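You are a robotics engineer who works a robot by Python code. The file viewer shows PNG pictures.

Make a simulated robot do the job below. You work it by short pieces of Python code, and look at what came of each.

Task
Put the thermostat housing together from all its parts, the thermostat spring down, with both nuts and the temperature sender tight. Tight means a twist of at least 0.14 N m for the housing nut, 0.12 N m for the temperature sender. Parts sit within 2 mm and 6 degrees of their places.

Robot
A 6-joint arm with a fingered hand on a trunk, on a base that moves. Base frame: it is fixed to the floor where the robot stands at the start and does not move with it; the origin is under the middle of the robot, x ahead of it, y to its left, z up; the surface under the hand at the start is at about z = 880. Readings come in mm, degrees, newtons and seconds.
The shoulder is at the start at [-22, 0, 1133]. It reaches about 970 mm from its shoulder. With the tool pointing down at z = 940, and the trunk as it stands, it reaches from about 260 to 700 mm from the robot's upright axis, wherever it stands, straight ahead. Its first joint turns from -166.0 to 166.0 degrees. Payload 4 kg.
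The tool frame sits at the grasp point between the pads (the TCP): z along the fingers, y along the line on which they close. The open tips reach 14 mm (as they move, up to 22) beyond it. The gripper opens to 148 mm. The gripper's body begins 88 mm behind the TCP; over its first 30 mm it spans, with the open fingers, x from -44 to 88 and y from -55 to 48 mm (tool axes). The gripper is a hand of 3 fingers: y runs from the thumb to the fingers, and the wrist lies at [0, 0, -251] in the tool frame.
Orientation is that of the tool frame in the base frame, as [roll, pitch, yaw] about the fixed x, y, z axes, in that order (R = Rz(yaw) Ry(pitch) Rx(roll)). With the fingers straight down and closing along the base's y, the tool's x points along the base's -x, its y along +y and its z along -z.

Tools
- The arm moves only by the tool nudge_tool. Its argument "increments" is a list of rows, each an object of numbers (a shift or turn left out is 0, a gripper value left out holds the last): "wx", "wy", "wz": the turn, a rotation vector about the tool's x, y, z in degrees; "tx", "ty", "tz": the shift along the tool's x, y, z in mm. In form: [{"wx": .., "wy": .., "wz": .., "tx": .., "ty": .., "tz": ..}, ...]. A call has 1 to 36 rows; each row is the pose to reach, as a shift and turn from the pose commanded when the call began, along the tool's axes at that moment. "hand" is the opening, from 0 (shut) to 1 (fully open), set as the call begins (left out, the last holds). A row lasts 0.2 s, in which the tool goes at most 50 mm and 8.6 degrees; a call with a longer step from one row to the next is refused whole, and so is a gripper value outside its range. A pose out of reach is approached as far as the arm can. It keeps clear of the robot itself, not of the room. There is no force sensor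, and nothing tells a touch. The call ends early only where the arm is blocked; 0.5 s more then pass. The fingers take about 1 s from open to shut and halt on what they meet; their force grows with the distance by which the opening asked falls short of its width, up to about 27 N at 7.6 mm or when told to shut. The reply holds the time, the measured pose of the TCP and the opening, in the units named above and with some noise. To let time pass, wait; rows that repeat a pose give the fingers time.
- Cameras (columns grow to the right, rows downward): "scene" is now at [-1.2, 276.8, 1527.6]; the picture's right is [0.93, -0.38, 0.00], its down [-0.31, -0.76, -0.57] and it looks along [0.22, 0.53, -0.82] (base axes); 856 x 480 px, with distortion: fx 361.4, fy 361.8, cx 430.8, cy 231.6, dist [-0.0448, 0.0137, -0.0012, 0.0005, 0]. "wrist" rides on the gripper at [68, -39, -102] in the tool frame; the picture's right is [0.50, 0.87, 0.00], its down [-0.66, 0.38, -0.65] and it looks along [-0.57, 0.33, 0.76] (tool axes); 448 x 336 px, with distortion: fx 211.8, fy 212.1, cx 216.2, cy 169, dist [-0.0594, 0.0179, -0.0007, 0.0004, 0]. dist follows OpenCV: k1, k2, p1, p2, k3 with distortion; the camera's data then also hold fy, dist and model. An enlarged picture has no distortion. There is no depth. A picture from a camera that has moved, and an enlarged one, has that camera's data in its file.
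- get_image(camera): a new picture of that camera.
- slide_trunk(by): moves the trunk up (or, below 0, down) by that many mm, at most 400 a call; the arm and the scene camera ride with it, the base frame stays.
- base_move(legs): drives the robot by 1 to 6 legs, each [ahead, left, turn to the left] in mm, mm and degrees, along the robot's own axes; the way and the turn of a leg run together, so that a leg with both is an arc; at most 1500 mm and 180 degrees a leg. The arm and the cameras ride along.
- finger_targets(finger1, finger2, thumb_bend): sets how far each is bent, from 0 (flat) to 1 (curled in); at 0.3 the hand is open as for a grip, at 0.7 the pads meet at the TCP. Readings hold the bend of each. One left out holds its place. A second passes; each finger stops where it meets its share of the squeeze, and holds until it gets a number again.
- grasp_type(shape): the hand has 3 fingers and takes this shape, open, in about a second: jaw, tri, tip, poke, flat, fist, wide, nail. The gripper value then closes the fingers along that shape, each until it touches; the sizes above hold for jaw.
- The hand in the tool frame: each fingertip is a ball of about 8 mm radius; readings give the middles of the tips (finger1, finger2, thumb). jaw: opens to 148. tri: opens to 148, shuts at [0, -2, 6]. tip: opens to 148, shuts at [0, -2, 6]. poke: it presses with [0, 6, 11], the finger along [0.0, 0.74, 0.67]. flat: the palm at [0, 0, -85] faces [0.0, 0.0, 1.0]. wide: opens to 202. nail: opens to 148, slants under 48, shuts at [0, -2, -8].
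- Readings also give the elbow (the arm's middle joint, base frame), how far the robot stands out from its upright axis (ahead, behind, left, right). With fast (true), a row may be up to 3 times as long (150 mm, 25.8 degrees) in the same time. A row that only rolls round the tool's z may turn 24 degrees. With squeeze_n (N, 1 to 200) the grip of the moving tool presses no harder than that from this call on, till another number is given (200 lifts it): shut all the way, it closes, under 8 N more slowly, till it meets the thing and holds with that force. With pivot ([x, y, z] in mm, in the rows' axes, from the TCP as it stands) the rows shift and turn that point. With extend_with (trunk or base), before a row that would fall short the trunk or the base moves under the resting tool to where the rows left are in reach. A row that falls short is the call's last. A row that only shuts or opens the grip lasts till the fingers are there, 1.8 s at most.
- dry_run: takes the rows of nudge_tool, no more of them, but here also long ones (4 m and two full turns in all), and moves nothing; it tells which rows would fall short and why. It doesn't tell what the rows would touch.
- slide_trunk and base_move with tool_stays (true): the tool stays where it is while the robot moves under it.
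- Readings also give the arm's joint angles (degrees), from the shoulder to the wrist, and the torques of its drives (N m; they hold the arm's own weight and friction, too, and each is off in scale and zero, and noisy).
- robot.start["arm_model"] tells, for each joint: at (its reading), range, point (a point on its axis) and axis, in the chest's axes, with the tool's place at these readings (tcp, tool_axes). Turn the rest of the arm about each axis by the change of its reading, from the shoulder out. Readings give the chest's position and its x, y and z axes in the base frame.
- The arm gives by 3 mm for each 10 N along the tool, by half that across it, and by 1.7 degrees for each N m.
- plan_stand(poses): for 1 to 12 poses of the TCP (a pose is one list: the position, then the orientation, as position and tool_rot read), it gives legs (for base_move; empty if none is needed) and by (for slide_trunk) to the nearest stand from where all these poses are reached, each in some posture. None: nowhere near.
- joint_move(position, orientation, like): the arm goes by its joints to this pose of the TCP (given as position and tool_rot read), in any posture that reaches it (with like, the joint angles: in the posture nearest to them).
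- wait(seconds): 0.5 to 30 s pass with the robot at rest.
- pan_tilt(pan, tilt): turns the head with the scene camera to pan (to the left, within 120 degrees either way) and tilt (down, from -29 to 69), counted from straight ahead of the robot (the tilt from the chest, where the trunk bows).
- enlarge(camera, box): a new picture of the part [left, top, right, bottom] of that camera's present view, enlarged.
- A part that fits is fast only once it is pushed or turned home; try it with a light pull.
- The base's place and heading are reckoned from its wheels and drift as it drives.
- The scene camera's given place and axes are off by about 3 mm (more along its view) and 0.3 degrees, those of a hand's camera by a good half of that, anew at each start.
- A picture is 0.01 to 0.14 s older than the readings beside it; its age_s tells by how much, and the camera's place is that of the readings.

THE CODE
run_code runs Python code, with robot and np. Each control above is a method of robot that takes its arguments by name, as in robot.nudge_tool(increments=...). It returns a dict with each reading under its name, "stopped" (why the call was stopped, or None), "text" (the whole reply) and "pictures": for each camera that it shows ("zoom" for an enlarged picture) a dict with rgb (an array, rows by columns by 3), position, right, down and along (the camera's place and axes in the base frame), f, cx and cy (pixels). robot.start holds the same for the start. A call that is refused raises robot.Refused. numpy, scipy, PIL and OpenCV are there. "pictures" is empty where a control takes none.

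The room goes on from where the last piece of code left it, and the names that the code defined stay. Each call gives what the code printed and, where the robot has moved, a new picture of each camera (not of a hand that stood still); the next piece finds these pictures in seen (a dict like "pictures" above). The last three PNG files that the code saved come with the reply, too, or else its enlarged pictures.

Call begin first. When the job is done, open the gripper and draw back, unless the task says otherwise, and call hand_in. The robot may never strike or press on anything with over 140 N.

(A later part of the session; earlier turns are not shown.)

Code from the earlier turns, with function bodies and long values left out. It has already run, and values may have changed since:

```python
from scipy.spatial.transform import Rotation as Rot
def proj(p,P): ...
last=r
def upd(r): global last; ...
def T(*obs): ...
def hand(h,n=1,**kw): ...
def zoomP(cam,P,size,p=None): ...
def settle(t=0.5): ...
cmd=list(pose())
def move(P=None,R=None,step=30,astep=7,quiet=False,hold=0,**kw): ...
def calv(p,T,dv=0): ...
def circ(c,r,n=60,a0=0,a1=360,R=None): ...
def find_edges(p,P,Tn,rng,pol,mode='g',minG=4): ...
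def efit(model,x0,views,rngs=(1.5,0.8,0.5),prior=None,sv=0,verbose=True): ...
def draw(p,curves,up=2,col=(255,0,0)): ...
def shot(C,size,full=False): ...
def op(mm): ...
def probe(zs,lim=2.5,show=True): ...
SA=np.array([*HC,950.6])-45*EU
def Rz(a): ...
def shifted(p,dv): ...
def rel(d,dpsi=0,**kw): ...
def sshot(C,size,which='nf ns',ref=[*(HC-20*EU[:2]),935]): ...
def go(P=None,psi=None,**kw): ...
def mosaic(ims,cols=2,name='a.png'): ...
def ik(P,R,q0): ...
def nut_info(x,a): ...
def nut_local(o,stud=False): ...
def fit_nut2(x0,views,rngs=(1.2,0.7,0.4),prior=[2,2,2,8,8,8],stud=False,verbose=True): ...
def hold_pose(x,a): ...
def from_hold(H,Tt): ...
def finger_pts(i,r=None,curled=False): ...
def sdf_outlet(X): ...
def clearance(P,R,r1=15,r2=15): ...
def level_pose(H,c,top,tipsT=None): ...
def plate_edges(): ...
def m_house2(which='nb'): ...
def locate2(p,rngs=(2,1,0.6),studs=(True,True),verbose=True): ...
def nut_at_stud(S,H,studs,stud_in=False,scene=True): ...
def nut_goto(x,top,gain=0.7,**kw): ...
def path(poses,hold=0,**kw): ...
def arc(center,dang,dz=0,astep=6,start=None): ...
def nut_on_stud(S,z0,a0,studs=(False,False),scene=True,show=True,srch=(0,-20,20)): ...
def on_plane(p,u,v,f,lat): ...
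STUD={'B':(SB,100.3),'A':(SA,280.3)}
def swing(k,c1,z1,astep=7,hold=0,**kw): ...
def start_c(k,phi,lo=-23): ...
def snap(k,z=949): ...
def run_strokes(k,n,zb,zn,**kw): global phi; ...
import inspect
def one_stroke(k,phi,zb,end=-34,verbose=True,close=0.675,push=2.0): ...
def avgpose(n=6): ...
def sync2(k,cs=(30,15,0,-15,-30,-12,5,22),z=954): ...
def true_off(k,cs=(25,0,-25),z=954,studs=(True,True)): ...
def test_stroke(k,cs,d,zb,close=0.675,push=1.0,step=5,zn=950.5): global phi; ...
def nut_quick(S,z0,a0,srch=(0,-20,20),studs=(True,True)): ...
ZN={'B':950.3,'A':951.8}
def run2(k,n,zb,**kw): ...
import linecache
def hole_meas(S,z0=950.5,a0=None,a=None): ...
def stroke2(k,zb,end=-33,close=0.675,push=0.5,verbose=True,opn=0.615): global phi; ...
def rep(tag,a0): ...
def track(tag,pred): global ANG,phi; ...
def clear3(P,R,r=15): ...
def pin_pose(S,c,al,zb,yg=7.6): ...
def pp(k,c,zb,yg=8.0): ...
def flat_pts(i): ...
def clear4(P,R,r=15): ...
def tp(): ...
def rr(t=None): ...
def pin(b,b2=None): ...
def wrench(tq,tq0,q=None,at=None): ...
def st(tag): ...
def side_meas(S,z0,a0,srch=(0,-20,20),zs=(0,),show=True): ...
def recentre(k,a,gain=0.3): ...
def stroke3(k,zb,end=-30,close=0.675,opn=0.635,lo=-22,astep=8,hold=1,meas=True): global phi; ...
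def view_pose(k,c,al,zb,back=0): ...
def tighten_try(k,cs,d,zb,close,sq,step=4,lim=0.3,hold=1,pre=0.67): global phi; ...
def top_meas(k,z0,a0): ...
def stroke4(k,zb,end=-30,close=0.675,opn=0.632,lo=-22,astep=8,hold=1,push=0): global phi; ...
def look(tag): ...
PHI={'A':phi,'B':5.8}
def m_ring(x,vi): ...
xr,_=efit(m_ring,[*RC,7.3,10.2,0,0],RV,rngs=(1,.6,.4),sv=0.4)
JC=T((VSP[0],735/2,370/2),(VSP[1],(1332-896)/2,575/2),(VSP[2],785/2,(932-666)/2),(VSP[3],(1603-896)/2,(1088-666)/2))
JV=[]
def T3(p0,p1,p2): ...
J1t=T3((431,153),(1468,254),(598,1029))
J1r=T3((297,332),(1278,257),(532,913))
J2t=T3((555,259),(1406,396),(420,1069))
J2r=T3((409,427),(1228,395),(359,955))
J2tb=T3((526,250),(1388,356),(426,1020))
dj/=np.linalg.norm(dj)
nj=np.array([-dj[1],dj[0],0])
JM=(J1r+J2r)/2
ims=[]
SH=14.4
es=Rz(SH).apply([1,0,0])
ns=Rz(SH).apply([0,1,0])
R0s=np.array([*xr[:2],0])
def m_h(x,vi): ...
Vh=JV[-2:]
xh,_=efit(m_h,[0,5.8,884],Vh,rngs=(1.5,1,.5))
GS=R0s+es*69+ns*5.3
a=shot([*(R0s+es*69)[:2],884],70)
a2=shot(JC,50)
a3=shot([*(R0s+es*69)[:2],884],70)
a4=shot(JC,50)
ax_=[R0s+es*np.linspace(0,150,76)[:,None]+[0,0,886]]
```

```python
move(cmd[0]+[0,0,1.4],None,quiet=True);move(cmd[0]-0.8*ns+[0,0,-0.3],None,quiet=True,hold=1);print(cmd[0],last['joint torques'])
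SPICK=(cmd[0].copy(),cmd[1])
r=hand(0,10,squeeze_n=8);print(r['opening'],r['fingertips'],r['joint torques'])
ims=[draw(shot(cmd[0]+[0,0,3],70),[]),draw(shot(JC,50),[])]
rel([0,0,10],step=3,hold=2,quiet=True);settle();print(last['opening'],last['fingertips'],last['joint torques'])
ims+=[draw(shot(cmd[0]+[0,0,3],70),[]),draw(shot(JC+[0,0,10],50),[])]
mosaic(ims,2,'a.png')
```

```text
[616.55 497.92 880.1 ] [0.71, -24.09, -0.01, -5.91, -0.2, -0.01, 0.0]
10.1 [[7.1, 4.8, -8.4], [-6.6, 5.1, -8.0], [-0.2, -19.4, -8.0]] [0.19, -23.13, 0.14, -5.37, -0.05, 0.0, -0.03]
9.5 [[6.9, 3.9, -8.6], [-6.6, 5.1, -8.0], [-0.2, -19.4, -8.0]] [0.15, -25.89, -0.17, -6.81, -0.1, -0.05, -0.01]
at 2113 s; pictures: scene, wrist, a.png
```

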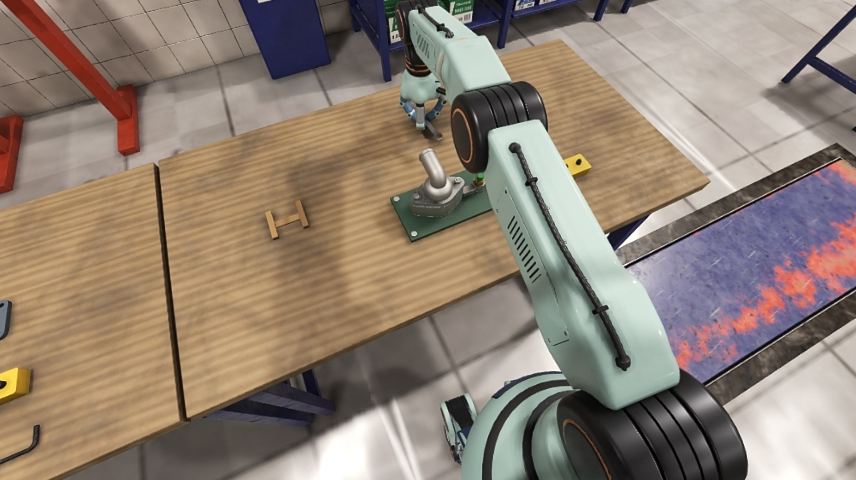

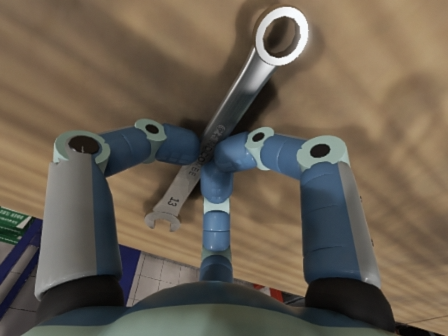

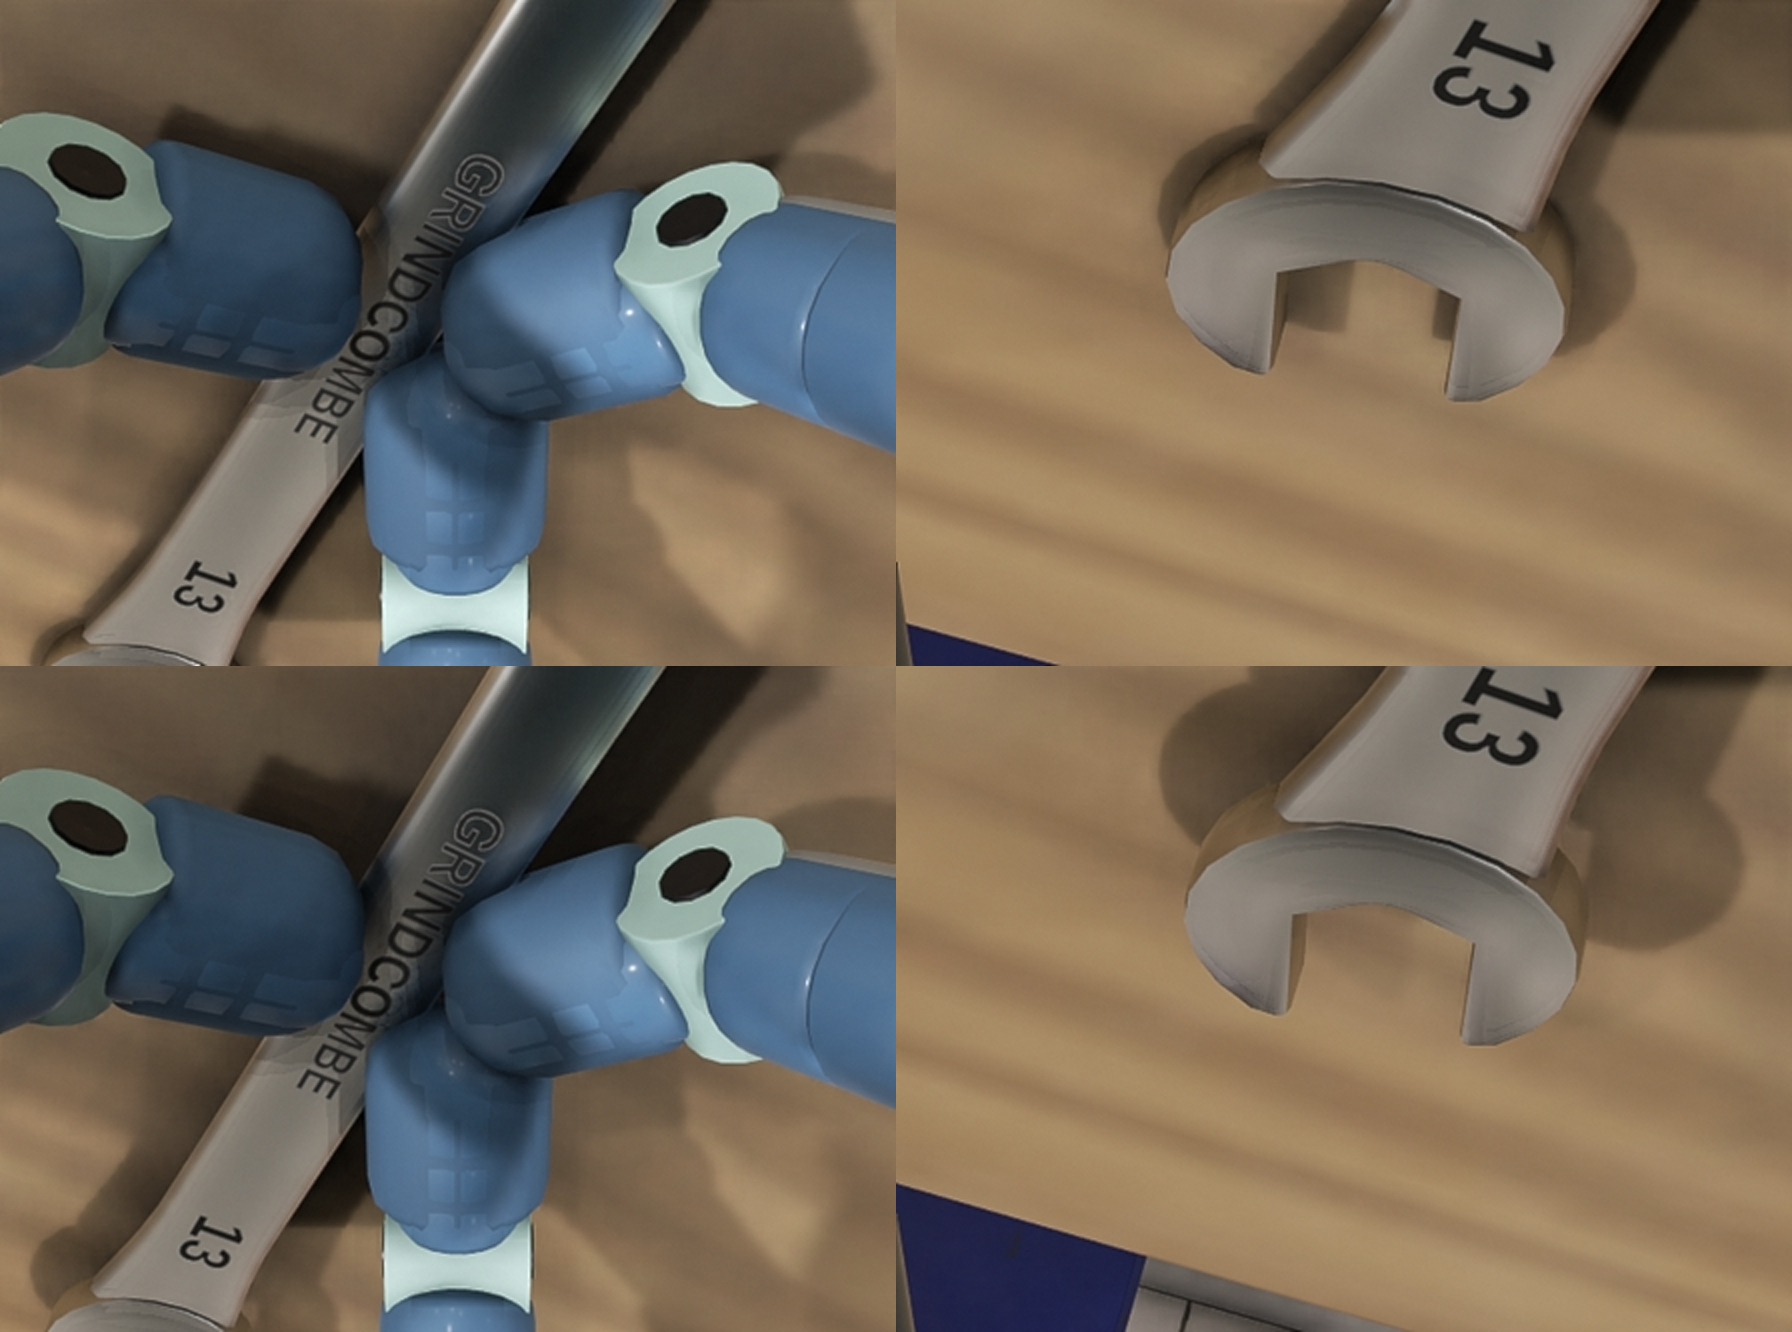

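```python
def seg(A,B,n,m=0.12):
    A=np.array(A,float);B=np.array(B,float);t=np.linspace(m,1-m,n)[:,None];return A+(B-A)*t,np.tile((B-A)/np.linalg.norm(B-A),(n,1))
def jaw_model(g,ro,oc=0.0,oy=0.0):
    """jaw frame: origin at the nut's seat on the top face, x out of the mouth"""
    h=g/2;r0=-h/np.sqrt(3);o=[]
    for sg in (1,-1):
        o.append(seg([r0,sg*h,0],[8.5,sg*h,0],10));o.append(seg([r0,sg*h,0],[r0-2.8,sg*(h-4.85),0],5,0.2))
    t=np.radians(np.r_[np.linspace(48,130,12),np.linspace(-130,-48,12)]);o.append((np.c_[oc+ro*np.cos(t),oy+ro*np.sin(t),0*t],np.c_[-np.sin(t),np.cos(t),0*t]))
    return o
def m_j(x,vi):
    R=Rz(x[3]);return [(R.apply(P)+x[:3],R.apply(Tn),0,'g') for P,Tn in jaw_model(*x[4:8])]
J0=JM+3.9*dj
xj,_=efit(m_j,[*J0,29.4,13.4,14.0,0,0],JV[:3],rngs=(1,.6,.35),sv=0.4);print(xj)
mosaic([draw(v,m_j(xj,0)) for v in JV[:3]],3,'a.png')
```

```text
fit [696.32 514.74 884.58  30.18  13.61  14.62  -1.63   0.04] n 151 med mm 0.029
[696.32 514.74 884.58  30.18  13.61  14.62  -1.63   0.04]
at 2113 s; pictures: a.png
```

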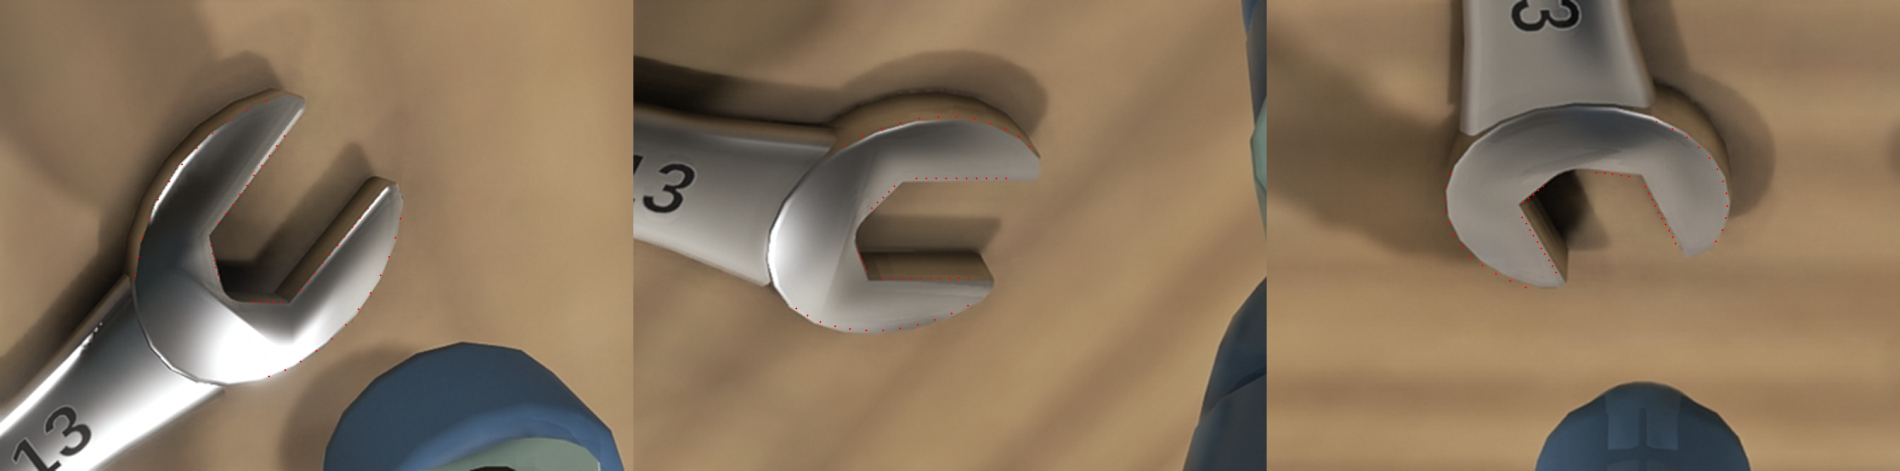

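```python
JM_=jaw_model(*xj[4:8]);RINGL=Rz(-xj[3]).apply(xr[:3]-xj[:3]);print(RINGL)
RM_=[circ(RINGL,7.28,36),circ(RINGL,10.07,36)]
XS0=np.r_[xj[:3],0,0,xj[3]]
def sp_curves(x,which):
    R=Rot.from_rotvec(x[3:],degrees=True);return [(R.apply(P)+x[:3],R.apply(Tn),0,'g') for P,Tn in (JM_ if which=='j' else RM_)]
def fit_sp(x0,views,kinds,rngs=(1.5,.8,.4),prior=[2,2,2,4,4,3],verbose=True):
    R0=Rot.from_rotvec(x0[3:],degrees=True)
    def full(y): return np.r_[y[:3],(Rot.from_rotvec(y[3:],degrees=True)*R0).as_rotvec(degrees=True)]
    y,_=efit(lambda y,vi:sp_curves(full(y),kinds[vi]),np.r_[x0[:3],0,0,0],views,rngs=rngs,prior=prior,verbose=verbose)
    return full(y)
def sp_shots(H,rngs=(1.5,.8,.4),verbose=True):
    x0=from_hold(H,cmd);a=shot(x0[:3],44);x0=from_hold(H,a['T'])
    rc=x0[:3]+Rot.from_rotvec(x0[3:],degrees=True).apply(RINGL);b=calv(zoomP('wrist',rc,34,a['full']),a['T'])
    x=fit_sp(x0,[a,b],'jr',rngs=rngs,verbose=verbose);return x,a,b
def sp_info(x,a):
    R=Rot.from_rotvec(x[3:],degrees=True);H=hold_pose(x,a)
    print('jaw',x[:3].round(2),'rpy',R.as_euler('xyz',degrees=True).round(1),'| in tool',H[0].round(2),(Rot.from_euler('x',180,degrees=True)*H[1]).as_euler('xyz',degrees=True).round(1));return H
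HS=(SPICK[1].inv().apply(XS0[:3]-SPICK[0]-0.6*ns),SPICK[1].inv()*Rz(xj[3]))
x,a,b=sp_shots(HS,rngs=(4,2,1,.5));HS=sp_info(x,a);ims=[draw(a,sp_curves(x,'j')),draw(b,sp_curves(x,'r'))]
r=hand(0,5,squeeze_n=16);settle(1);print(last['opening'],last['fingertips'])
x,a,b=sp_shots(HS,rngs=(3,1.5,.8,.4));HS=sp_info(x,a);ims+=[draw(a,sp_curves(x,'j')),draw(b,sp_curves(x,'r'))]
mosaic(ims,2,'a.png')
```

```text
[-145.04   40.      4.05]
fit [696.15 514.07 892.31   1.14   1.38   0.74] n 71 med mm 0.06
jaw [696.15 514.07 892.31] rpy [ 1.4  0.7 30.6] | in tool [-81.44  -3.68  -2.05] [   1.7    0.6 -163.5]
9.5 [[6.9, 3.9, -8.6], [-6.6, 5.1, -8.0], [-0.2, -19.4, -8.0]]
fit [696.41 514.22 892.07   0.23  -0.13   1.05] n 124 med mm 0.032
jaw [696.41 514.22 892.07] rpy [ 1.6  0.4 31.7] | in tool [-81.73  -3.6   -1.88] [   1.8    0.4 -162.4]
at 2115 s; pictures: scene, wrist, a.png
```

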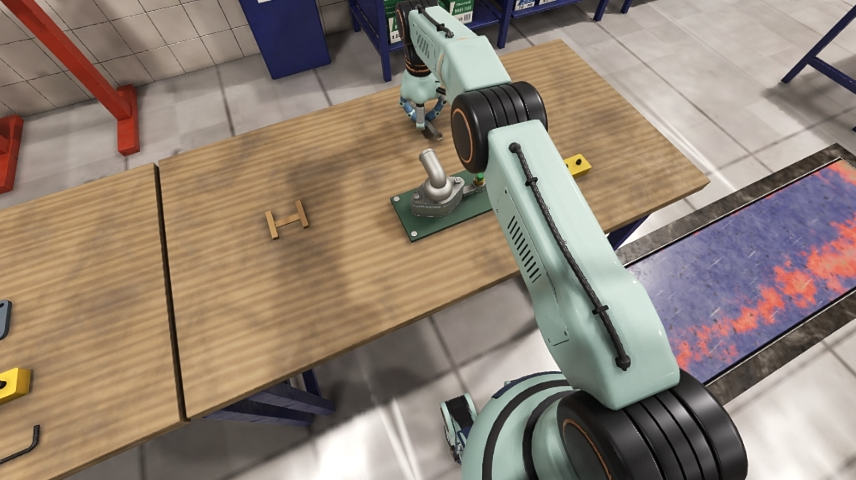

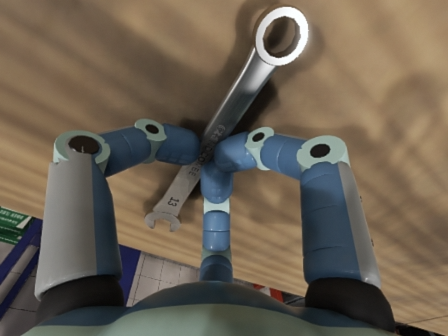

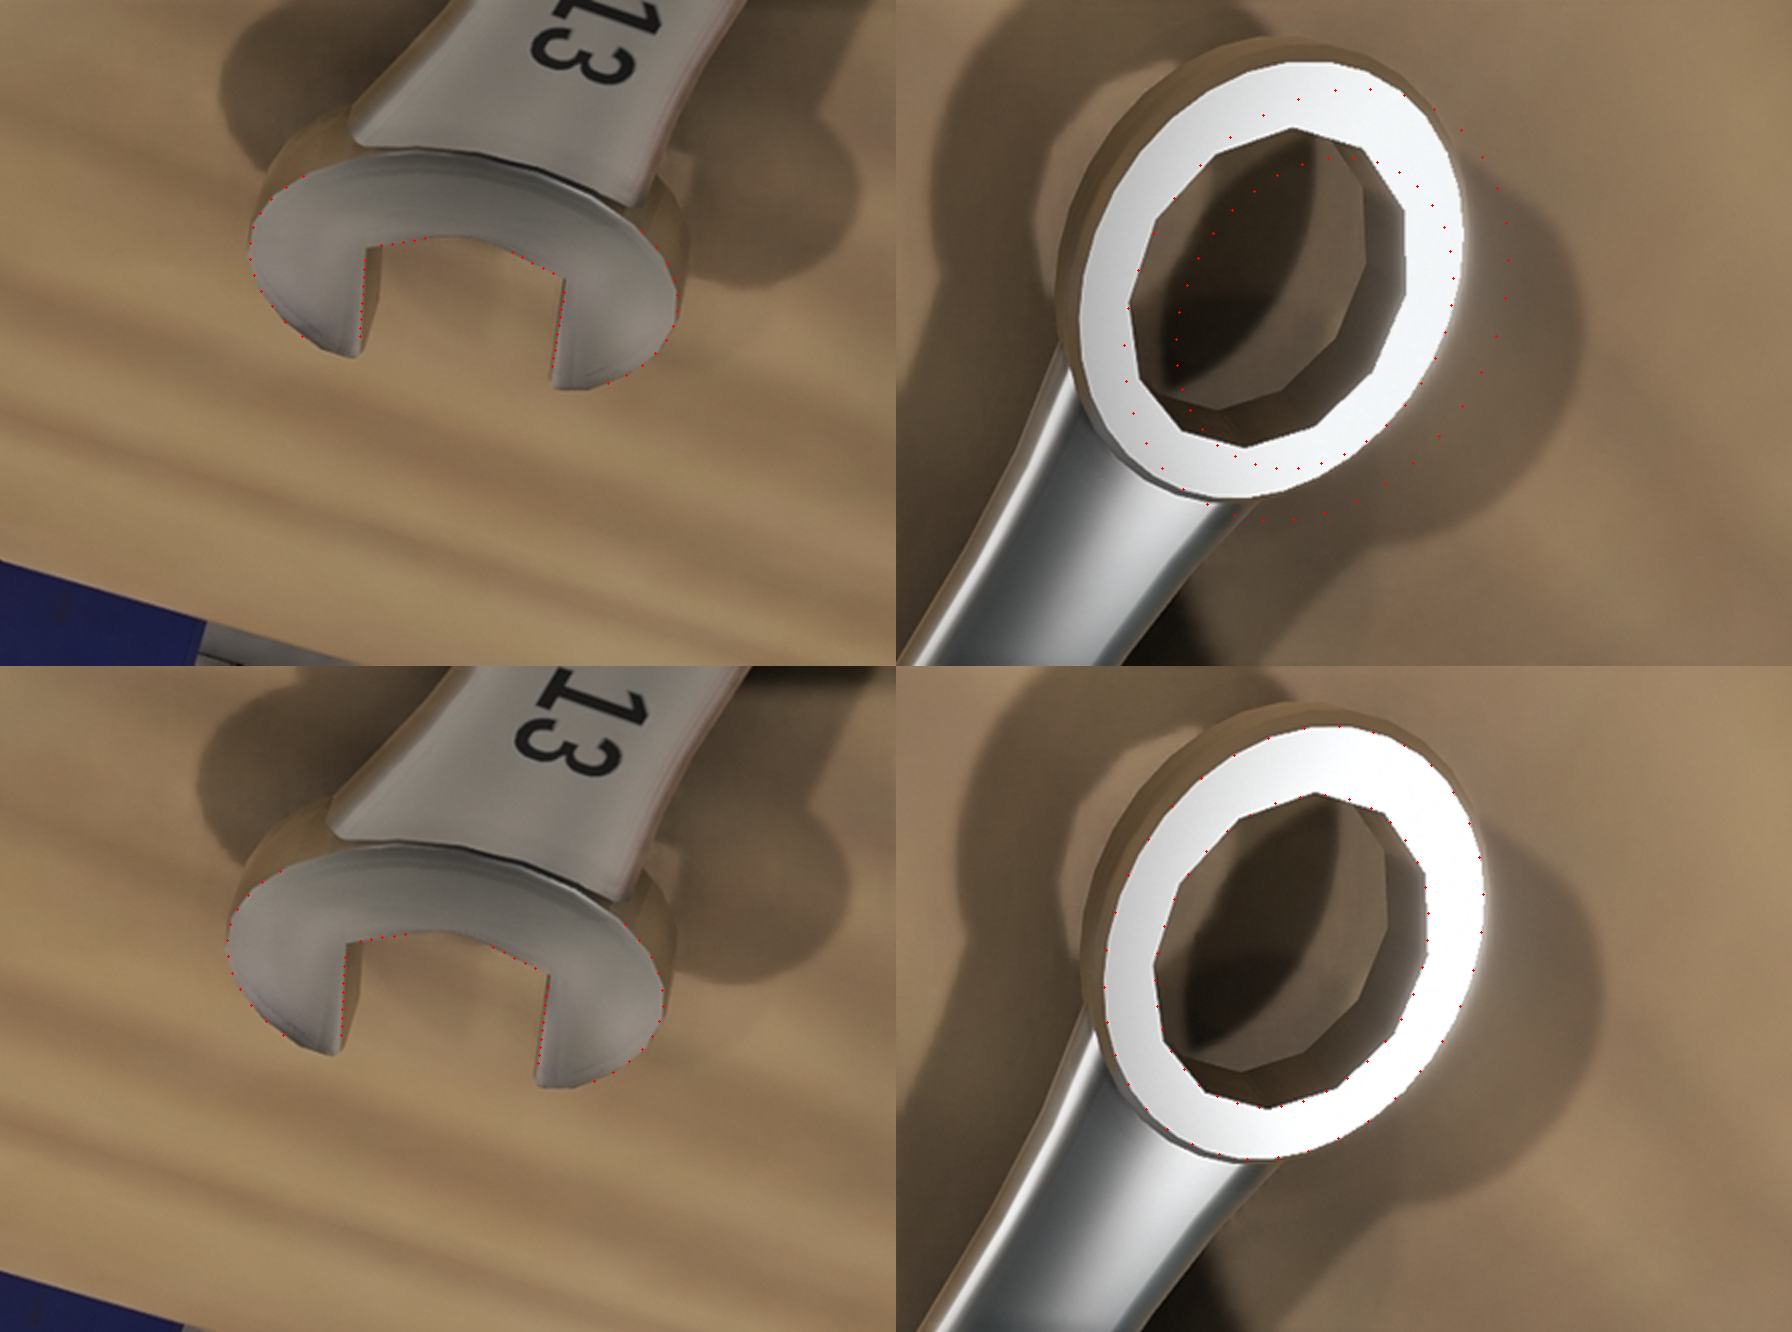

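```python
def sp_pose(k,yj,back=0,ztop=None,lat=0):
    S=STUD[k][0];z=ZN[k]-0.3 if ztop is None else ztop
    R=Rz(yj)*HS[1].inv();J=np.array([S[0],S[1],z])+Rz(yj).apply([-back,lat,0]);return J-R.apply(HS[0])-OFS,R
OFS=np.zeros(3)
def sp_measure(k,show=True,srch=(0,),occl=False):
    global HS
    S=STUD[k][0]
    x0=from_hold(HS,cmd);C=(x0[:3]+np.array([S[0],S[1],ZN[k]-2]))/2;size=40+np.linalg.norm(x0[:2]-S[:2])*0.6
    a=shot(C,size);x0=from_hold(HS,a['T'])
    rc=x0[:3]+Rot.from_rotvec(x0[3:],degrees=True).apply(RINGL);b=calv(zoomP('wrist',rc,34,a['full']),a['T'])
    j=calv(zoomP('wrist',x0[:3],40,a['full']),a['T'])
    x=fit_sp(x0,[j,b],'jr',rngs=(1.2,.7,.4),prior=[1,1,1,2,2,2],verbose=False);HS=hold_pose(x,a)
    n=calv(zoomP('wrist',[S[0],S[1],ZN[k]-1],32,a['full']),a['T']);U,V=np.array(n['right']),np.array(n['down']);best=None
    for du,dw in ((0,0),(.9,0),(-.9,0),(0,.9),(0,-.9),(1.8,0),(-1.8,0),(0,1.8),(0,-1.8)):
        d,_=efit(lambda y,vi:[(*circ(S-y[0]*U-y[1]*V,2.95,24),0,'g')],[du,dw],[n],rngs=(0.7,.4,.25),prior=[1,1],verbose=False)
        P,Tn=circ(S-d[0]*U-d[1]*V,2.95,24);e,nr,ok,s_=find_edges(n,P,Tn,0.4,0,'g');sc=((np.abs(((proj(n,P)-e)*nr).sum(1)/s_)<0.1)&ok).sum()-0.5*np.hypot(*d)
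        if best is None or sc>best[0]: best=(sc,d)
    d=best[1];dv=d[0]*U+d[1]*V;ssc=best[0]
    al=np.array(n['along']);dv=dv-al*dv[2]/al[2]*0.5     # share the height error
    n=shifted(n,dv);bn=None
    for da in srch:
        y,cv=fit_nut2(np.r_[S[:2],ZN[k],0,0,PHI[k]+da],[n],stud=True,prior=[.1,.1,1,.2,.2,15],verbose=False);sc=0
        for P,Tn,pol,mode in cv[0]:
            e,nr,ok,s_=find_edges(n,P,Tn,0.5,pol,mode);sc+=((np.abs(((proj(n,P)-e)*nr).sum(1)/s_)<0.12)&ok).sum()
        if bn is None or sc>bn[0]: bn=(sc,y,cv)
    y=bn[1];ang=Rot.from_rotvec(y[3:],degrees=True).as_euler('xyz',degrees=True)[2]%60
    xt=x.copy();xt[:3]+=dv;e=Rot.from_rotvec(x[3:],degrees=True).as_euler('xyz',degrees=True);rl=Rz(-e[2]).apply(xt[:3]-[S[0],S[1],0])
    im=draw(shifted(a,dv),sp_curves(xt,'j')+bn[2][0]+[circ(S,2.95,24)])
    if show: print('jaw along,lat,z',rl.round(2),'rpy',e.round(1),'| nut',round(ang,1),round(y[2],2),'mis',round((e[2]-30-ang+30)%60-30,1),'sc',round(ssc),bn[0],'dv',dv.round(2),'hold',HS[0].round(1))
    return dict(x=xt,e=e,rl=rl,ang=ang,z=y[2],im=im,a=a,dv=dv,sc=(ssc,bn[0]))
rel([-20,0,25],step=8,quiet=True);go([540,470,1040],step=20,quiet=True)
k='A';yj=69.6
P,R=sp_pose(k,yj,45);print(P,ik(P,R,last['joint angles'])[0].round())
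move([P[0],P[1],1040],R,step=20,astep=5,quiet=True);move(P+[0,0,15],R,step=15,quiet=True)
move(*sp_pose(k,yj,26),step=6,hold=2,quiet=True);settle()
m=sp_measure(k,srch=(0,-20,20));b=sshot([*SA[:2],947],70,which='nf nb ns')
mosaic([m['im'],draw(b,sp_curves(m['x'],'j'),1)],2,'a.png')
```

```text
[309.78 376.08 945.9 ] [  12.   17.    0.  123.    3.   32. -156.]
jaw along,lat,z [-24.3    0.71 948.94] rpy [ 0.6  0.  70.1] | nut 39.0 949.42 mis 1.2 sc 15 46 dv [0.8  0.75 0.28] hold [-81.7  -3.   -1.6]
at 2125 s; pictures: scene, wrist, a.png
```

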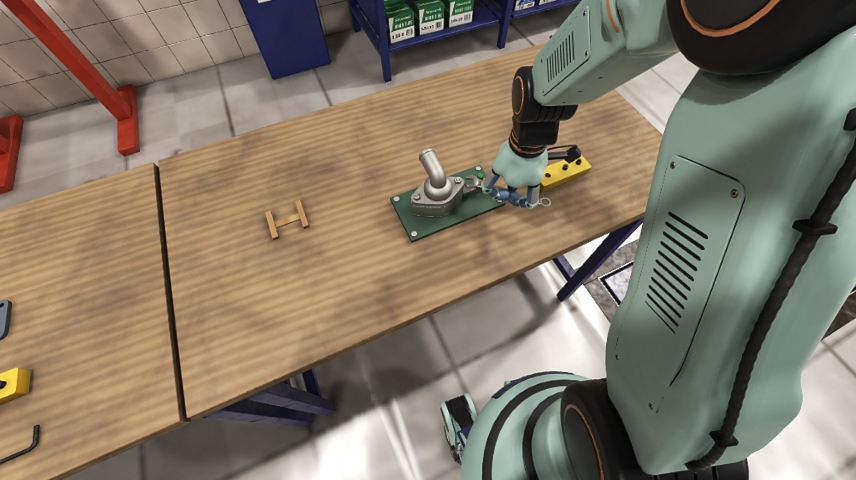

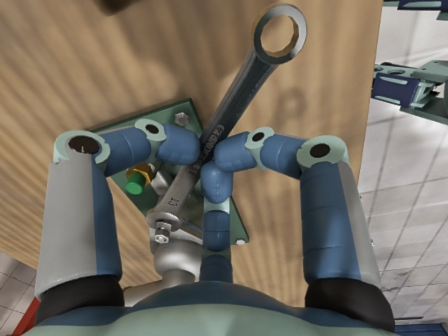

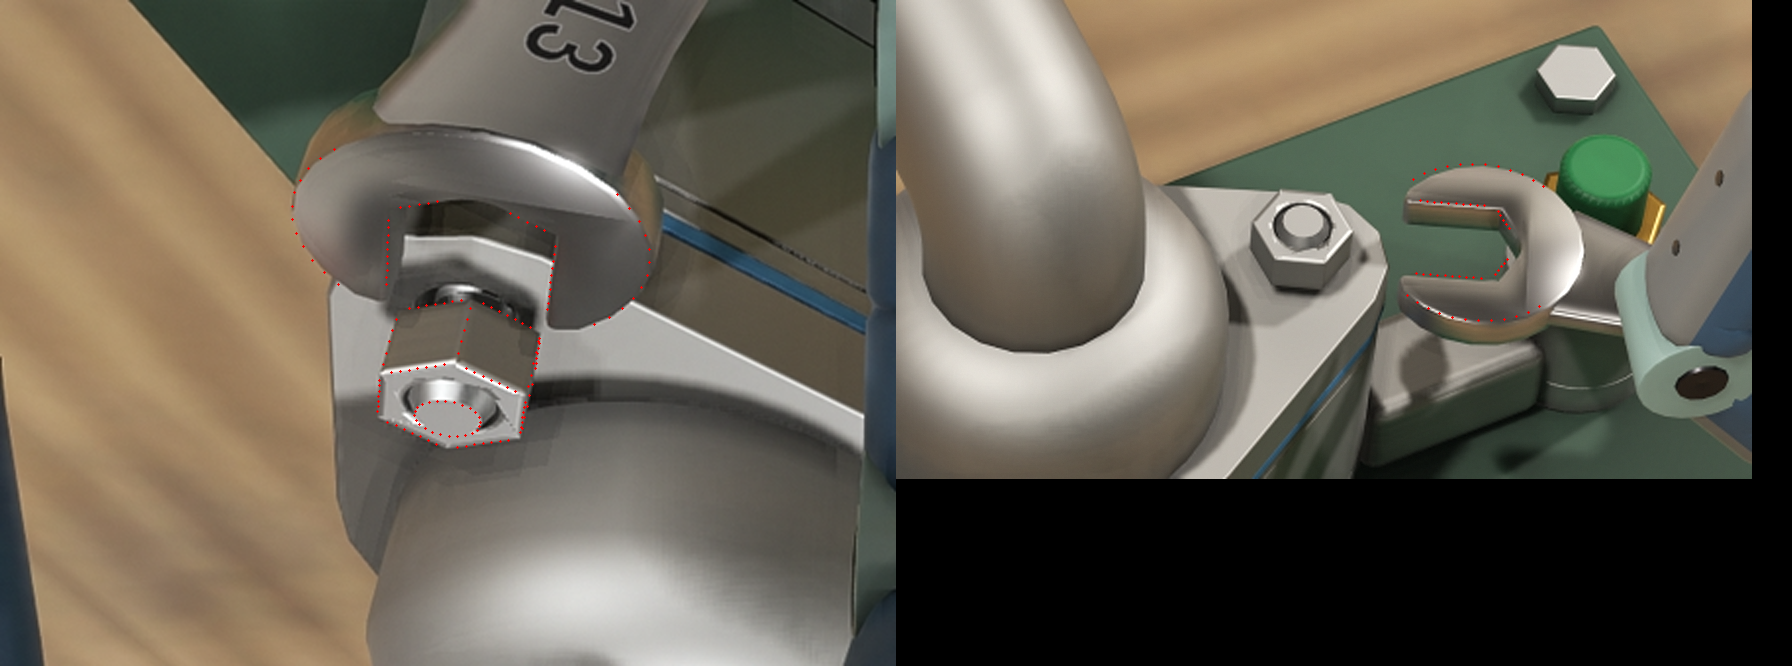

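```python
def sp_step(m,back,yj,ztop=None,gain=1.0,lat=0,**kw):
    """move so that the measured jaw comes to the given place"""
    S=STUD[k][0];z=ZN[k]-0.3 if ztop is None else ztop
    J=np.array([S[0],S[1],z])+Rz(yj).apply([-back,lat,0]);x=m['x']
    D=Rz((yj-m['e'][2]+180)%360-180)
    return move(J+D.apply(cmd[0]-x[:3]),D*cmd[1],quiet=True,**kw)
PHI['A']=39.3;yj=69.3;ims=[]
for back in (17,13,10,6,2,0.8):
    r=sp_step(m,back,yj,step=2,hold=2);print(back,r['joint torques']);m=sp_measure(k);ims.append(m['im'])
    if abs(m['rl'][0]+back)>2.0: print('held back');break
mosaic(ims,3,'a.png')
```

```text
17 [0.83, -13.86, -0.08, -4.21, -0.01, -0.13, -0.05]
jaw along,lat,z [-17.77   0.63 949.06] rpy [ 0.9 -0.  69.6] | nut 39.0 949.47 mis 0.6 sc 18 46 dv [-0.03  0.37  0.11] hold [-81.7  -3.   -1.6]
13 [0.95, -14.32, -0.06, -4.34, -0.02, -0.14, -0.06]
jaw along,lat,z [-12.77   0.16 949.48] rpy [ 0.9 -0.  69.3] | nut 38.8 949.37 mis 0.4 sc 16 47 dv [0.36 1.   0.33] hold [-81.7  -2.7  -1.7]
10 [0.63, -13.84, -0.11, -4.37, -0.06, -0.15, -0.04]
jaw along,lat,z [-10.86   0.09 949.35] rpy [ 0.9 -0.  69.2] | nut 39.0 949.5 mis 0.2 sc 17 45 dv [0.   0.27 0.08] hold [-81.7  -2.8  -1.7]
6 [0.86, -14.08, 0.03, -4.28, -0.03, -0.14, -0.08]
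jaw along,lat,z [ -4.67  -0.2  949.09] rpy [ 1.2  0.  69.3] | nut 38.9 949.32 mis 0.4 sc 16 27 dv [0.31 0.76 0.25] hold [-81.7  -2.6  -1.6]
2 [0.61, -14.16, 0.01, -4.26, 0.0, -0.13, -0.05]
jaw along,lat,z [ -2.18   0.08 948.93] rpy [ 1.1  0.  69.4] | nut 39.4 949.46 mis -0.0 sc 15 28 dv [0.12 0.33 0.11] hold [-81.7  -2.6  -1.6]
0.8 [0.7, -14.0, -0.03, -4.42, -0.04, -0.09, -0.05]
jaw along,lat,z [ -1.09   0.04 949.67] rpy [ 1.  -0.1 69.3] | nut 39.6 949.03 mis -0.4 sc 16 17 dv [0.42 0.74 0.25] hold [-81.7  -2.7  -1.6]
at 2131 s; pictures: scene, wrist, a.png
```

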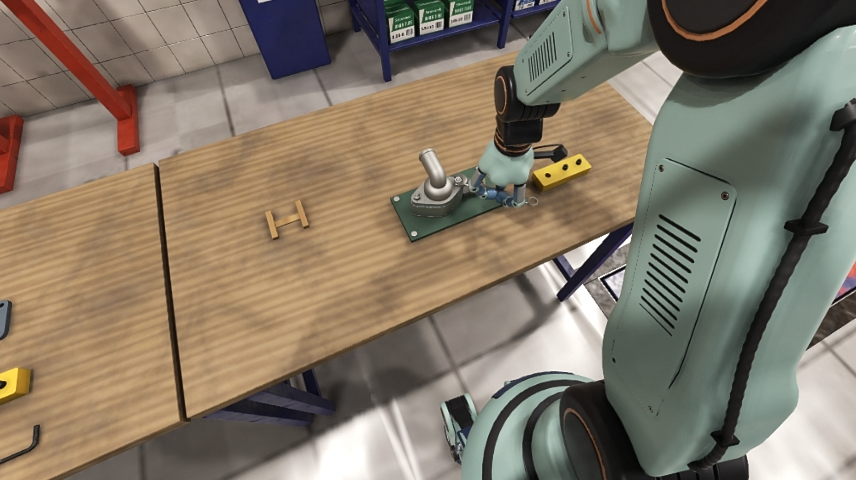

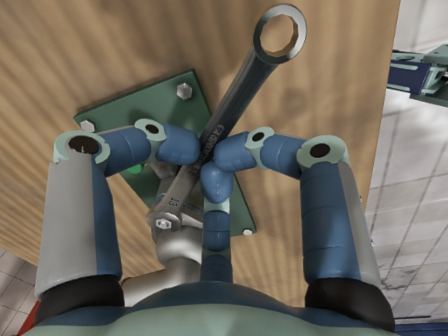

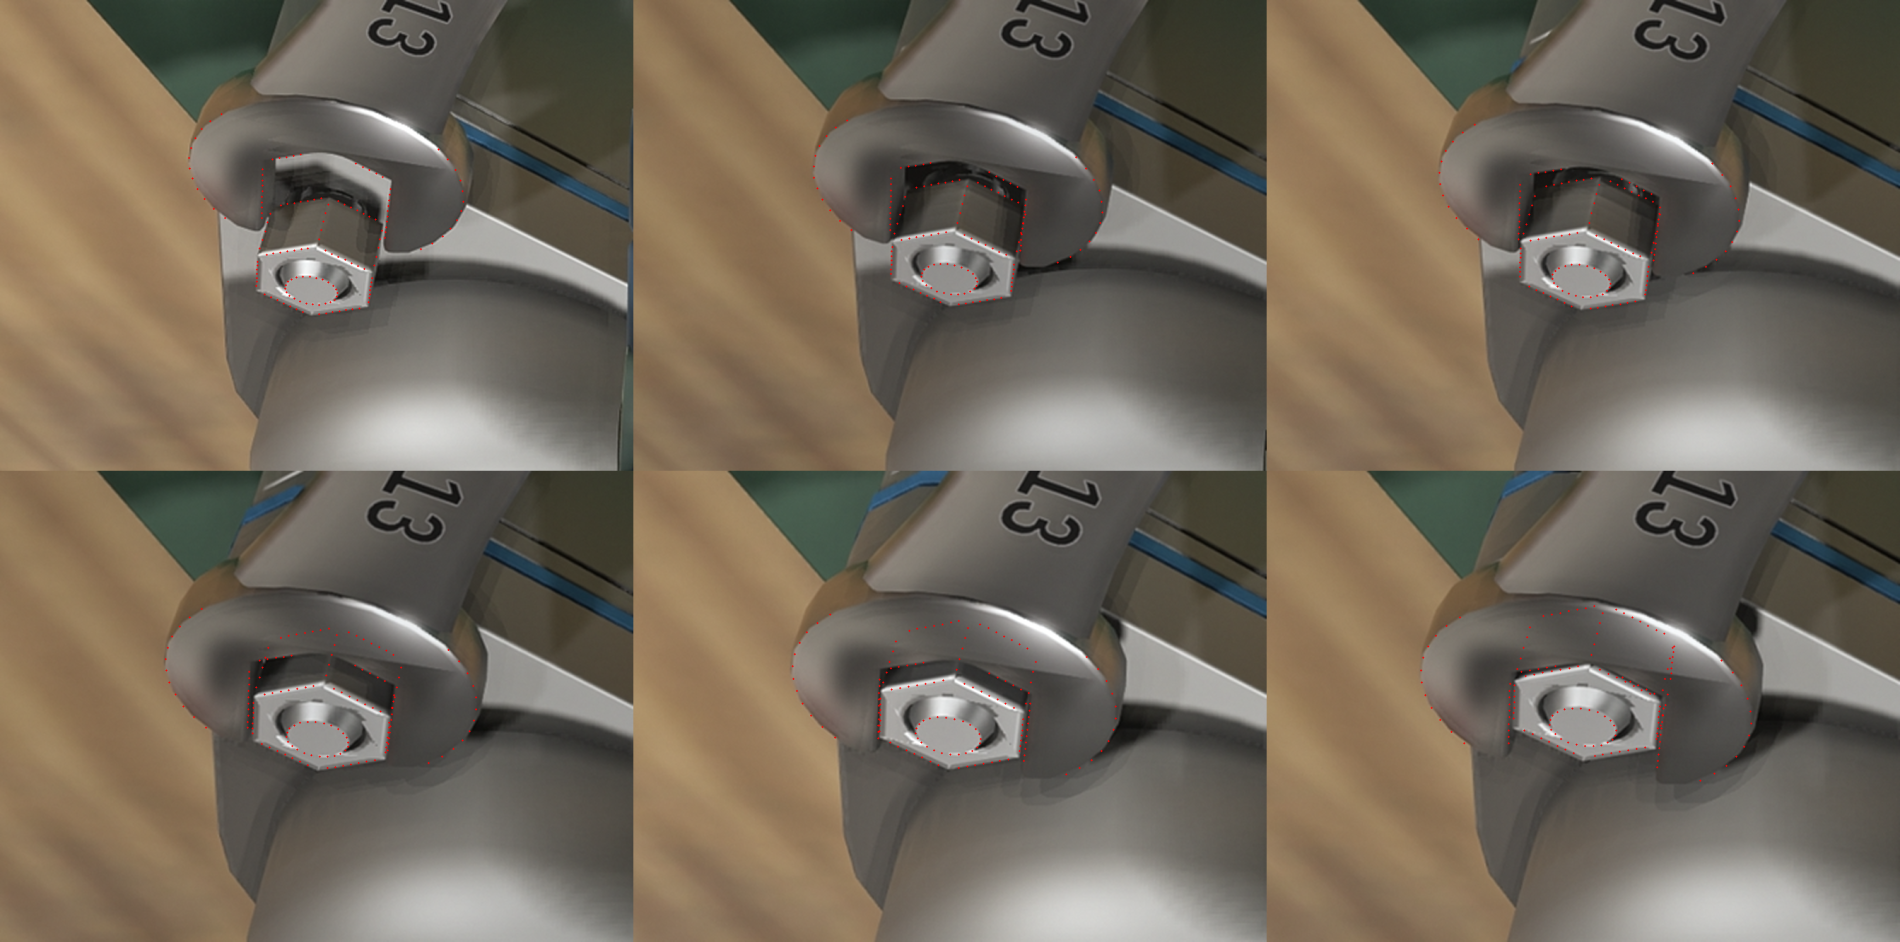

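```python
ims=[]
for i in range(6):
    r=path(arc(SA,-10,dz=-0.035,astep=5),hold=1);print(r['joint torques']);PHI['A']=(PHI['A']-10)%60
    m=sp_measure(k,srch=(0,15,30));ims.append(m['im'])
    if abs((m['e'][2]-30-m['ang']+30)%60-30)>15: print('nut lags');break
mosaic(ims,3,'a.png')
```

```text
[0.34, -14.05, 0.04, -3.76, -0.15, -0.02, -0.06]
jaw along,lat,z [ -1.2   -0.07 949.2 ] rpy [ 0.9 -0.2 59.4] | nut 30.7 949.35 mis -1.2 sc 13 29 dv [0.79 0.47 0.23] hold [-81.7  -2.7  -1.9]
[0.44, -13.46, 0.06, -3.63, -0.09, 0.0, 0.0]
jaw along,lat,z [ -1.67   0.   949.26] rpy [ 0.6 -0.3 49.4] | nut 20.0 949.33 mis -0.6 sc 16 27 dv [0.13 0.77 0.23] hold [-81.7  -2.2  -2.3]
[0.92, -13.27, -0.04, -3.93, -0.04, 0.13, -0.03]
jaw along,lat,z [ -1.61  -0.01 949.17] rpy [ 0.7 -0.4 39.1] | nut 10.3 948.94 mis -1.2 sc 21 34 dv [0.72 0.36 0.24] hold [-81.7  -2.7  -1.9]
[0.78, -13.32, -0.06, -4.32, -0.02, -0.15, -0.05]
jaw along,lat,z [ -1.38  -0.05 948.95] rpy [ 0.7  0.1 29.5] | nut 0.2 948.94 mis -0.7 sc 18 31 dv [0.97 0.04 0.25] hold [-81.6  -2.1  -1.5]
[0.75, -13.36, 0.02, -3.82, 0.03, -0.07, -0.02]
jaw along,lat,z [ -1.37  -0.04 949.14] rpy [ 0.4 -0.2 18.9] | nut 49.7 948.89 mis -0.8 sc 19 35 dv [0.24 1.02 0.22] hold [-81.7  -3.   -2. ]
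[0.45, -12.84, 0.01, -4.01, 0.03, 0.0, -0.06]
jaw along,lat,z [ -1.04  -0.08 948.83] rpy [ 0.9 -0.1  9.2] | nut 40.4 948.87 mis -1.2 sc 18 35 dv [ 0.7  -0.21  0.19] hold [-81.7  -2.8  -1.3]
at 2136 s; pictures: scene, wrist, a.png
```

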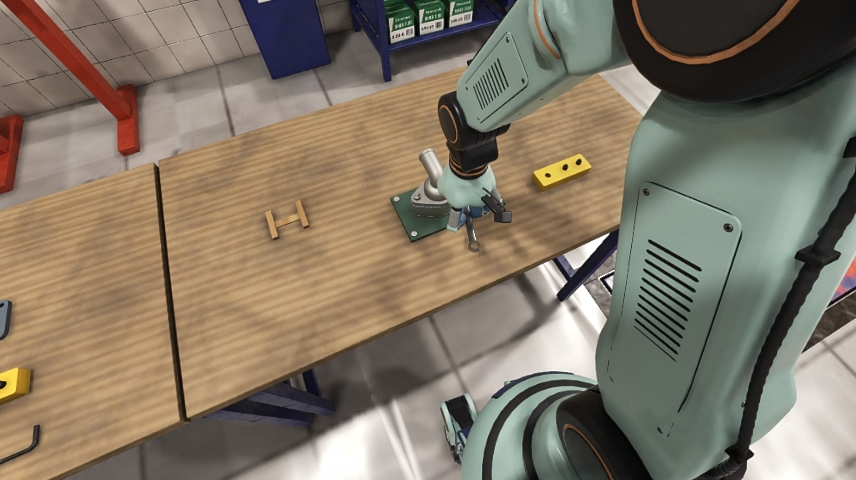

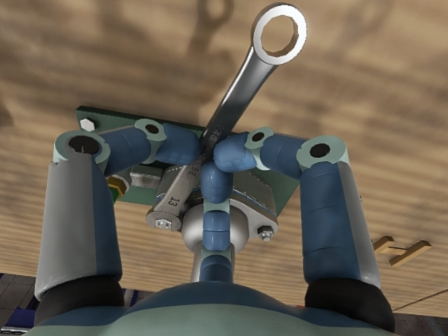

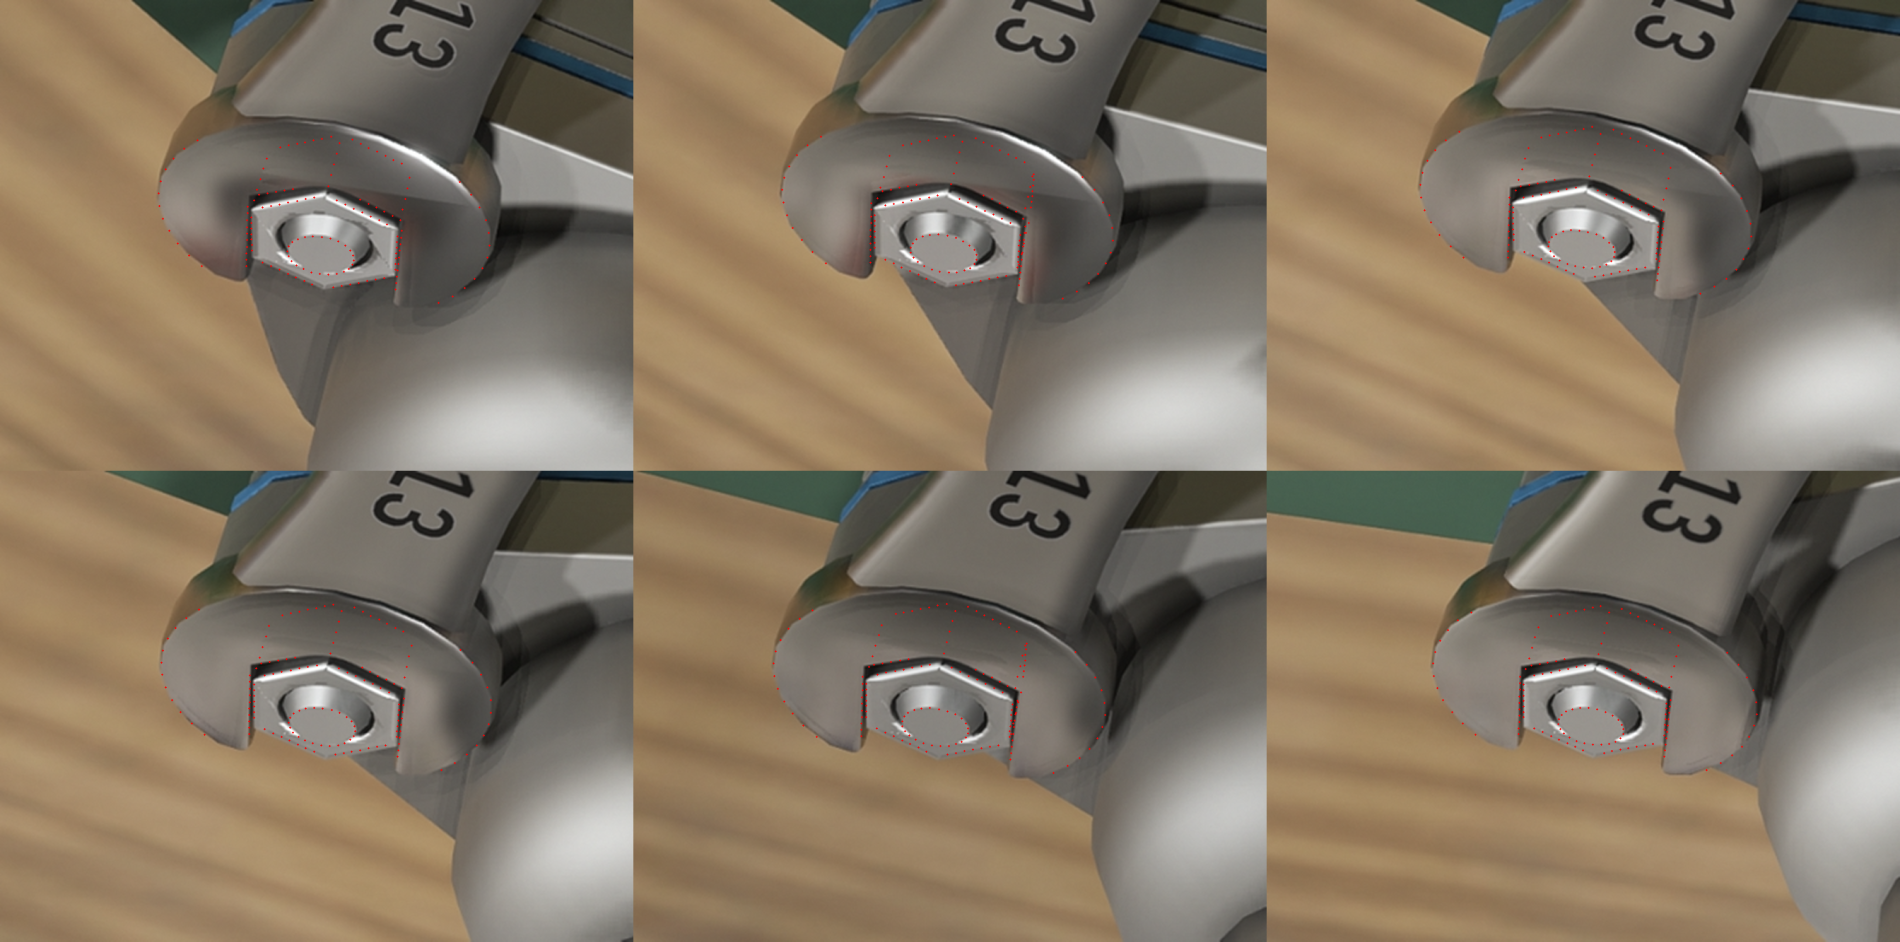

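```python
def sp_release(k,m,d=19):
    yj=m['e'][2];return rel(Rz(yj).apply([-d,0,0]),step=4,quiet=True)
def sp_engage(k,yj,m,ztop=None,verbose=False):
    """from the pulled-back place: swing to yj, align, slide on"""
    S=STUD[k][0];dang=(yj-m['e'][2]+180)%360-180
    path(arc(S,dang,astep=7),hold=2)
    m=sp_measure(k,show=verbose,srch=(0,-15,15));PHI[k]=m['ang'];zn=m['z']
    assert m['sc'][0]>=9 and m['sc'][1]>=25 and m['rl'][0]<-14,('poor view',m['sc'],m['rl'])
    yj=yj+((m['ang']+30-yj+30)%60-30)
    for back in (13,11.5):
        sp_step(m,back,yj,ztop,step=3,hold=2);m=sp_measure(k,show=verbose)
    assert abs(m['rl'][1])<0.9,('off line',m['rl'])
    sp_step(m,6,yj,ztop,step=2.5,hold=1);m=sp_measure(k,show=verbose)
    assert abs(m['rl'][0]+6)<2.2 and abs(m['rl'][1])<0.9,('held back',m['rl'])
    sp_step(m,1.0,yj,ztop,step=2.5,hold=1);m=sp_measure(k,show=verbose)
    assert abs(m['rl'][0]+1)<2.0,('held back',m['rl'])
    return m,zn,yj
ZN['A']=949.25;ims=[]
for i in range(9):
    sp_release('A',m)
    m,zn,yj=sp_engage('A',69.3,m)
    print(i,'nut top',round(zn,2),'pred',round(ZN['A'],2),'phi',round(PHI['A'],1),'in at',m['rl'].round(2),end=' | ')
    ZN['A']=0.5*ZN['A']+0.5*zn
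    d=yj-9.3;r=path(arc(SA,-d,dz=-d/360*1.25,astep=5),hold=1);PHI['A']=(PHI['A']-d)%60;ZN['A']-=d/360*1.25
    m=sp_measure('A',show=False,srch=(0,15,30));ims.append(m['im']);mis=(m['e'][2]-30-m['ang']+30)%60-30
    print('end',m['rl'].round(2),m['e'].round(1),'mis',round(mis,1),r['joint torques'][4:],HS[0].round(1))
    if abs(mis)>6 or abs(m['e'][2]-9.3)>3: print('resists');break
mosaic(ims[-3:],3,'a.png')
```

```text
0 nut top 949.19 pred 949.25 phi 40.1 in at [ -0.69  -0.11 949.26] | end [ -0.59  -0.08 949.05] [1.1 0.2 9.2] mis -2.2 [0.03, 0.12, -0.06] [-81.8  -3.   -1.3]
1 nut top 949.05 pred 949.01 phi 40.4 in at [ -2.24   0.13 949.08] | end [ -1.91  -0.1  948.68] [ 1.2 -0.1  9.3] mis -1.2 [-0.14, -0.1, 0.01] [-81.8  -2.5  -1.5]
2 nut top 948.89 pred 948.82 phi 40.1 in at [ -0.59  -0.19 948.35] | end [ -0.89  -0.07 948.31] [ 1.  -0.2  9.6] mis 0.1 [-0.03, -0.02, -0.07] [-81.8  -2.2  -1.5]
3 nut top 948.65 pred 948.64 phi 40.3 in at [ -2.06  -0.15 948.34] | end [ -0.68  -0.02 947.95] [ 1.1 -0.5  9.1] mis -0.2 [-0.11, 0.07, -0.02] [-81.9  -3.   -2.1]
4 nut top 948.22 pred 948.43 phi 39.3 in at [ -0.95  -0.05 948.65] | end [ -1.13  -0.   947.94] [ 0.9 -0.3  9.1] mis -1.3 [-0.01, -0.12, -0.05] [-81.8  -2.2  -1.9]
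5 nut top 948.21 pred 948.12 phi 40.2 in at [ -1.61  -0.13 947.93] | end [ -0.76  -0.03 947.8 ] [ 0.7 -0.4  9.4] mis -1.4 [-0.05, -0.26, -0.06] [-81.9  -2.4  -2. ]
Traceback (most recent call last):
  File "code163", line 21, in <module>
    m,zn,yj=sp_engage('A',69.3,m)
            ~~~~~~~~~^^^^^^^^^^^^
  File "code163", line 16, in sp_engage
    assert abs(m['rl'][0]+1)<2.0,('held back',m['rl'])
           ^^^^^^^^^^^^^^^^^^^^^
AssertionError: ('held back', array([ -3.68,  -0.33, 947.75]))
at 2206 s; pictures: scene, wrist, 3448_zoom.png, 3449_zoom.png, 3450_zoom.png
```

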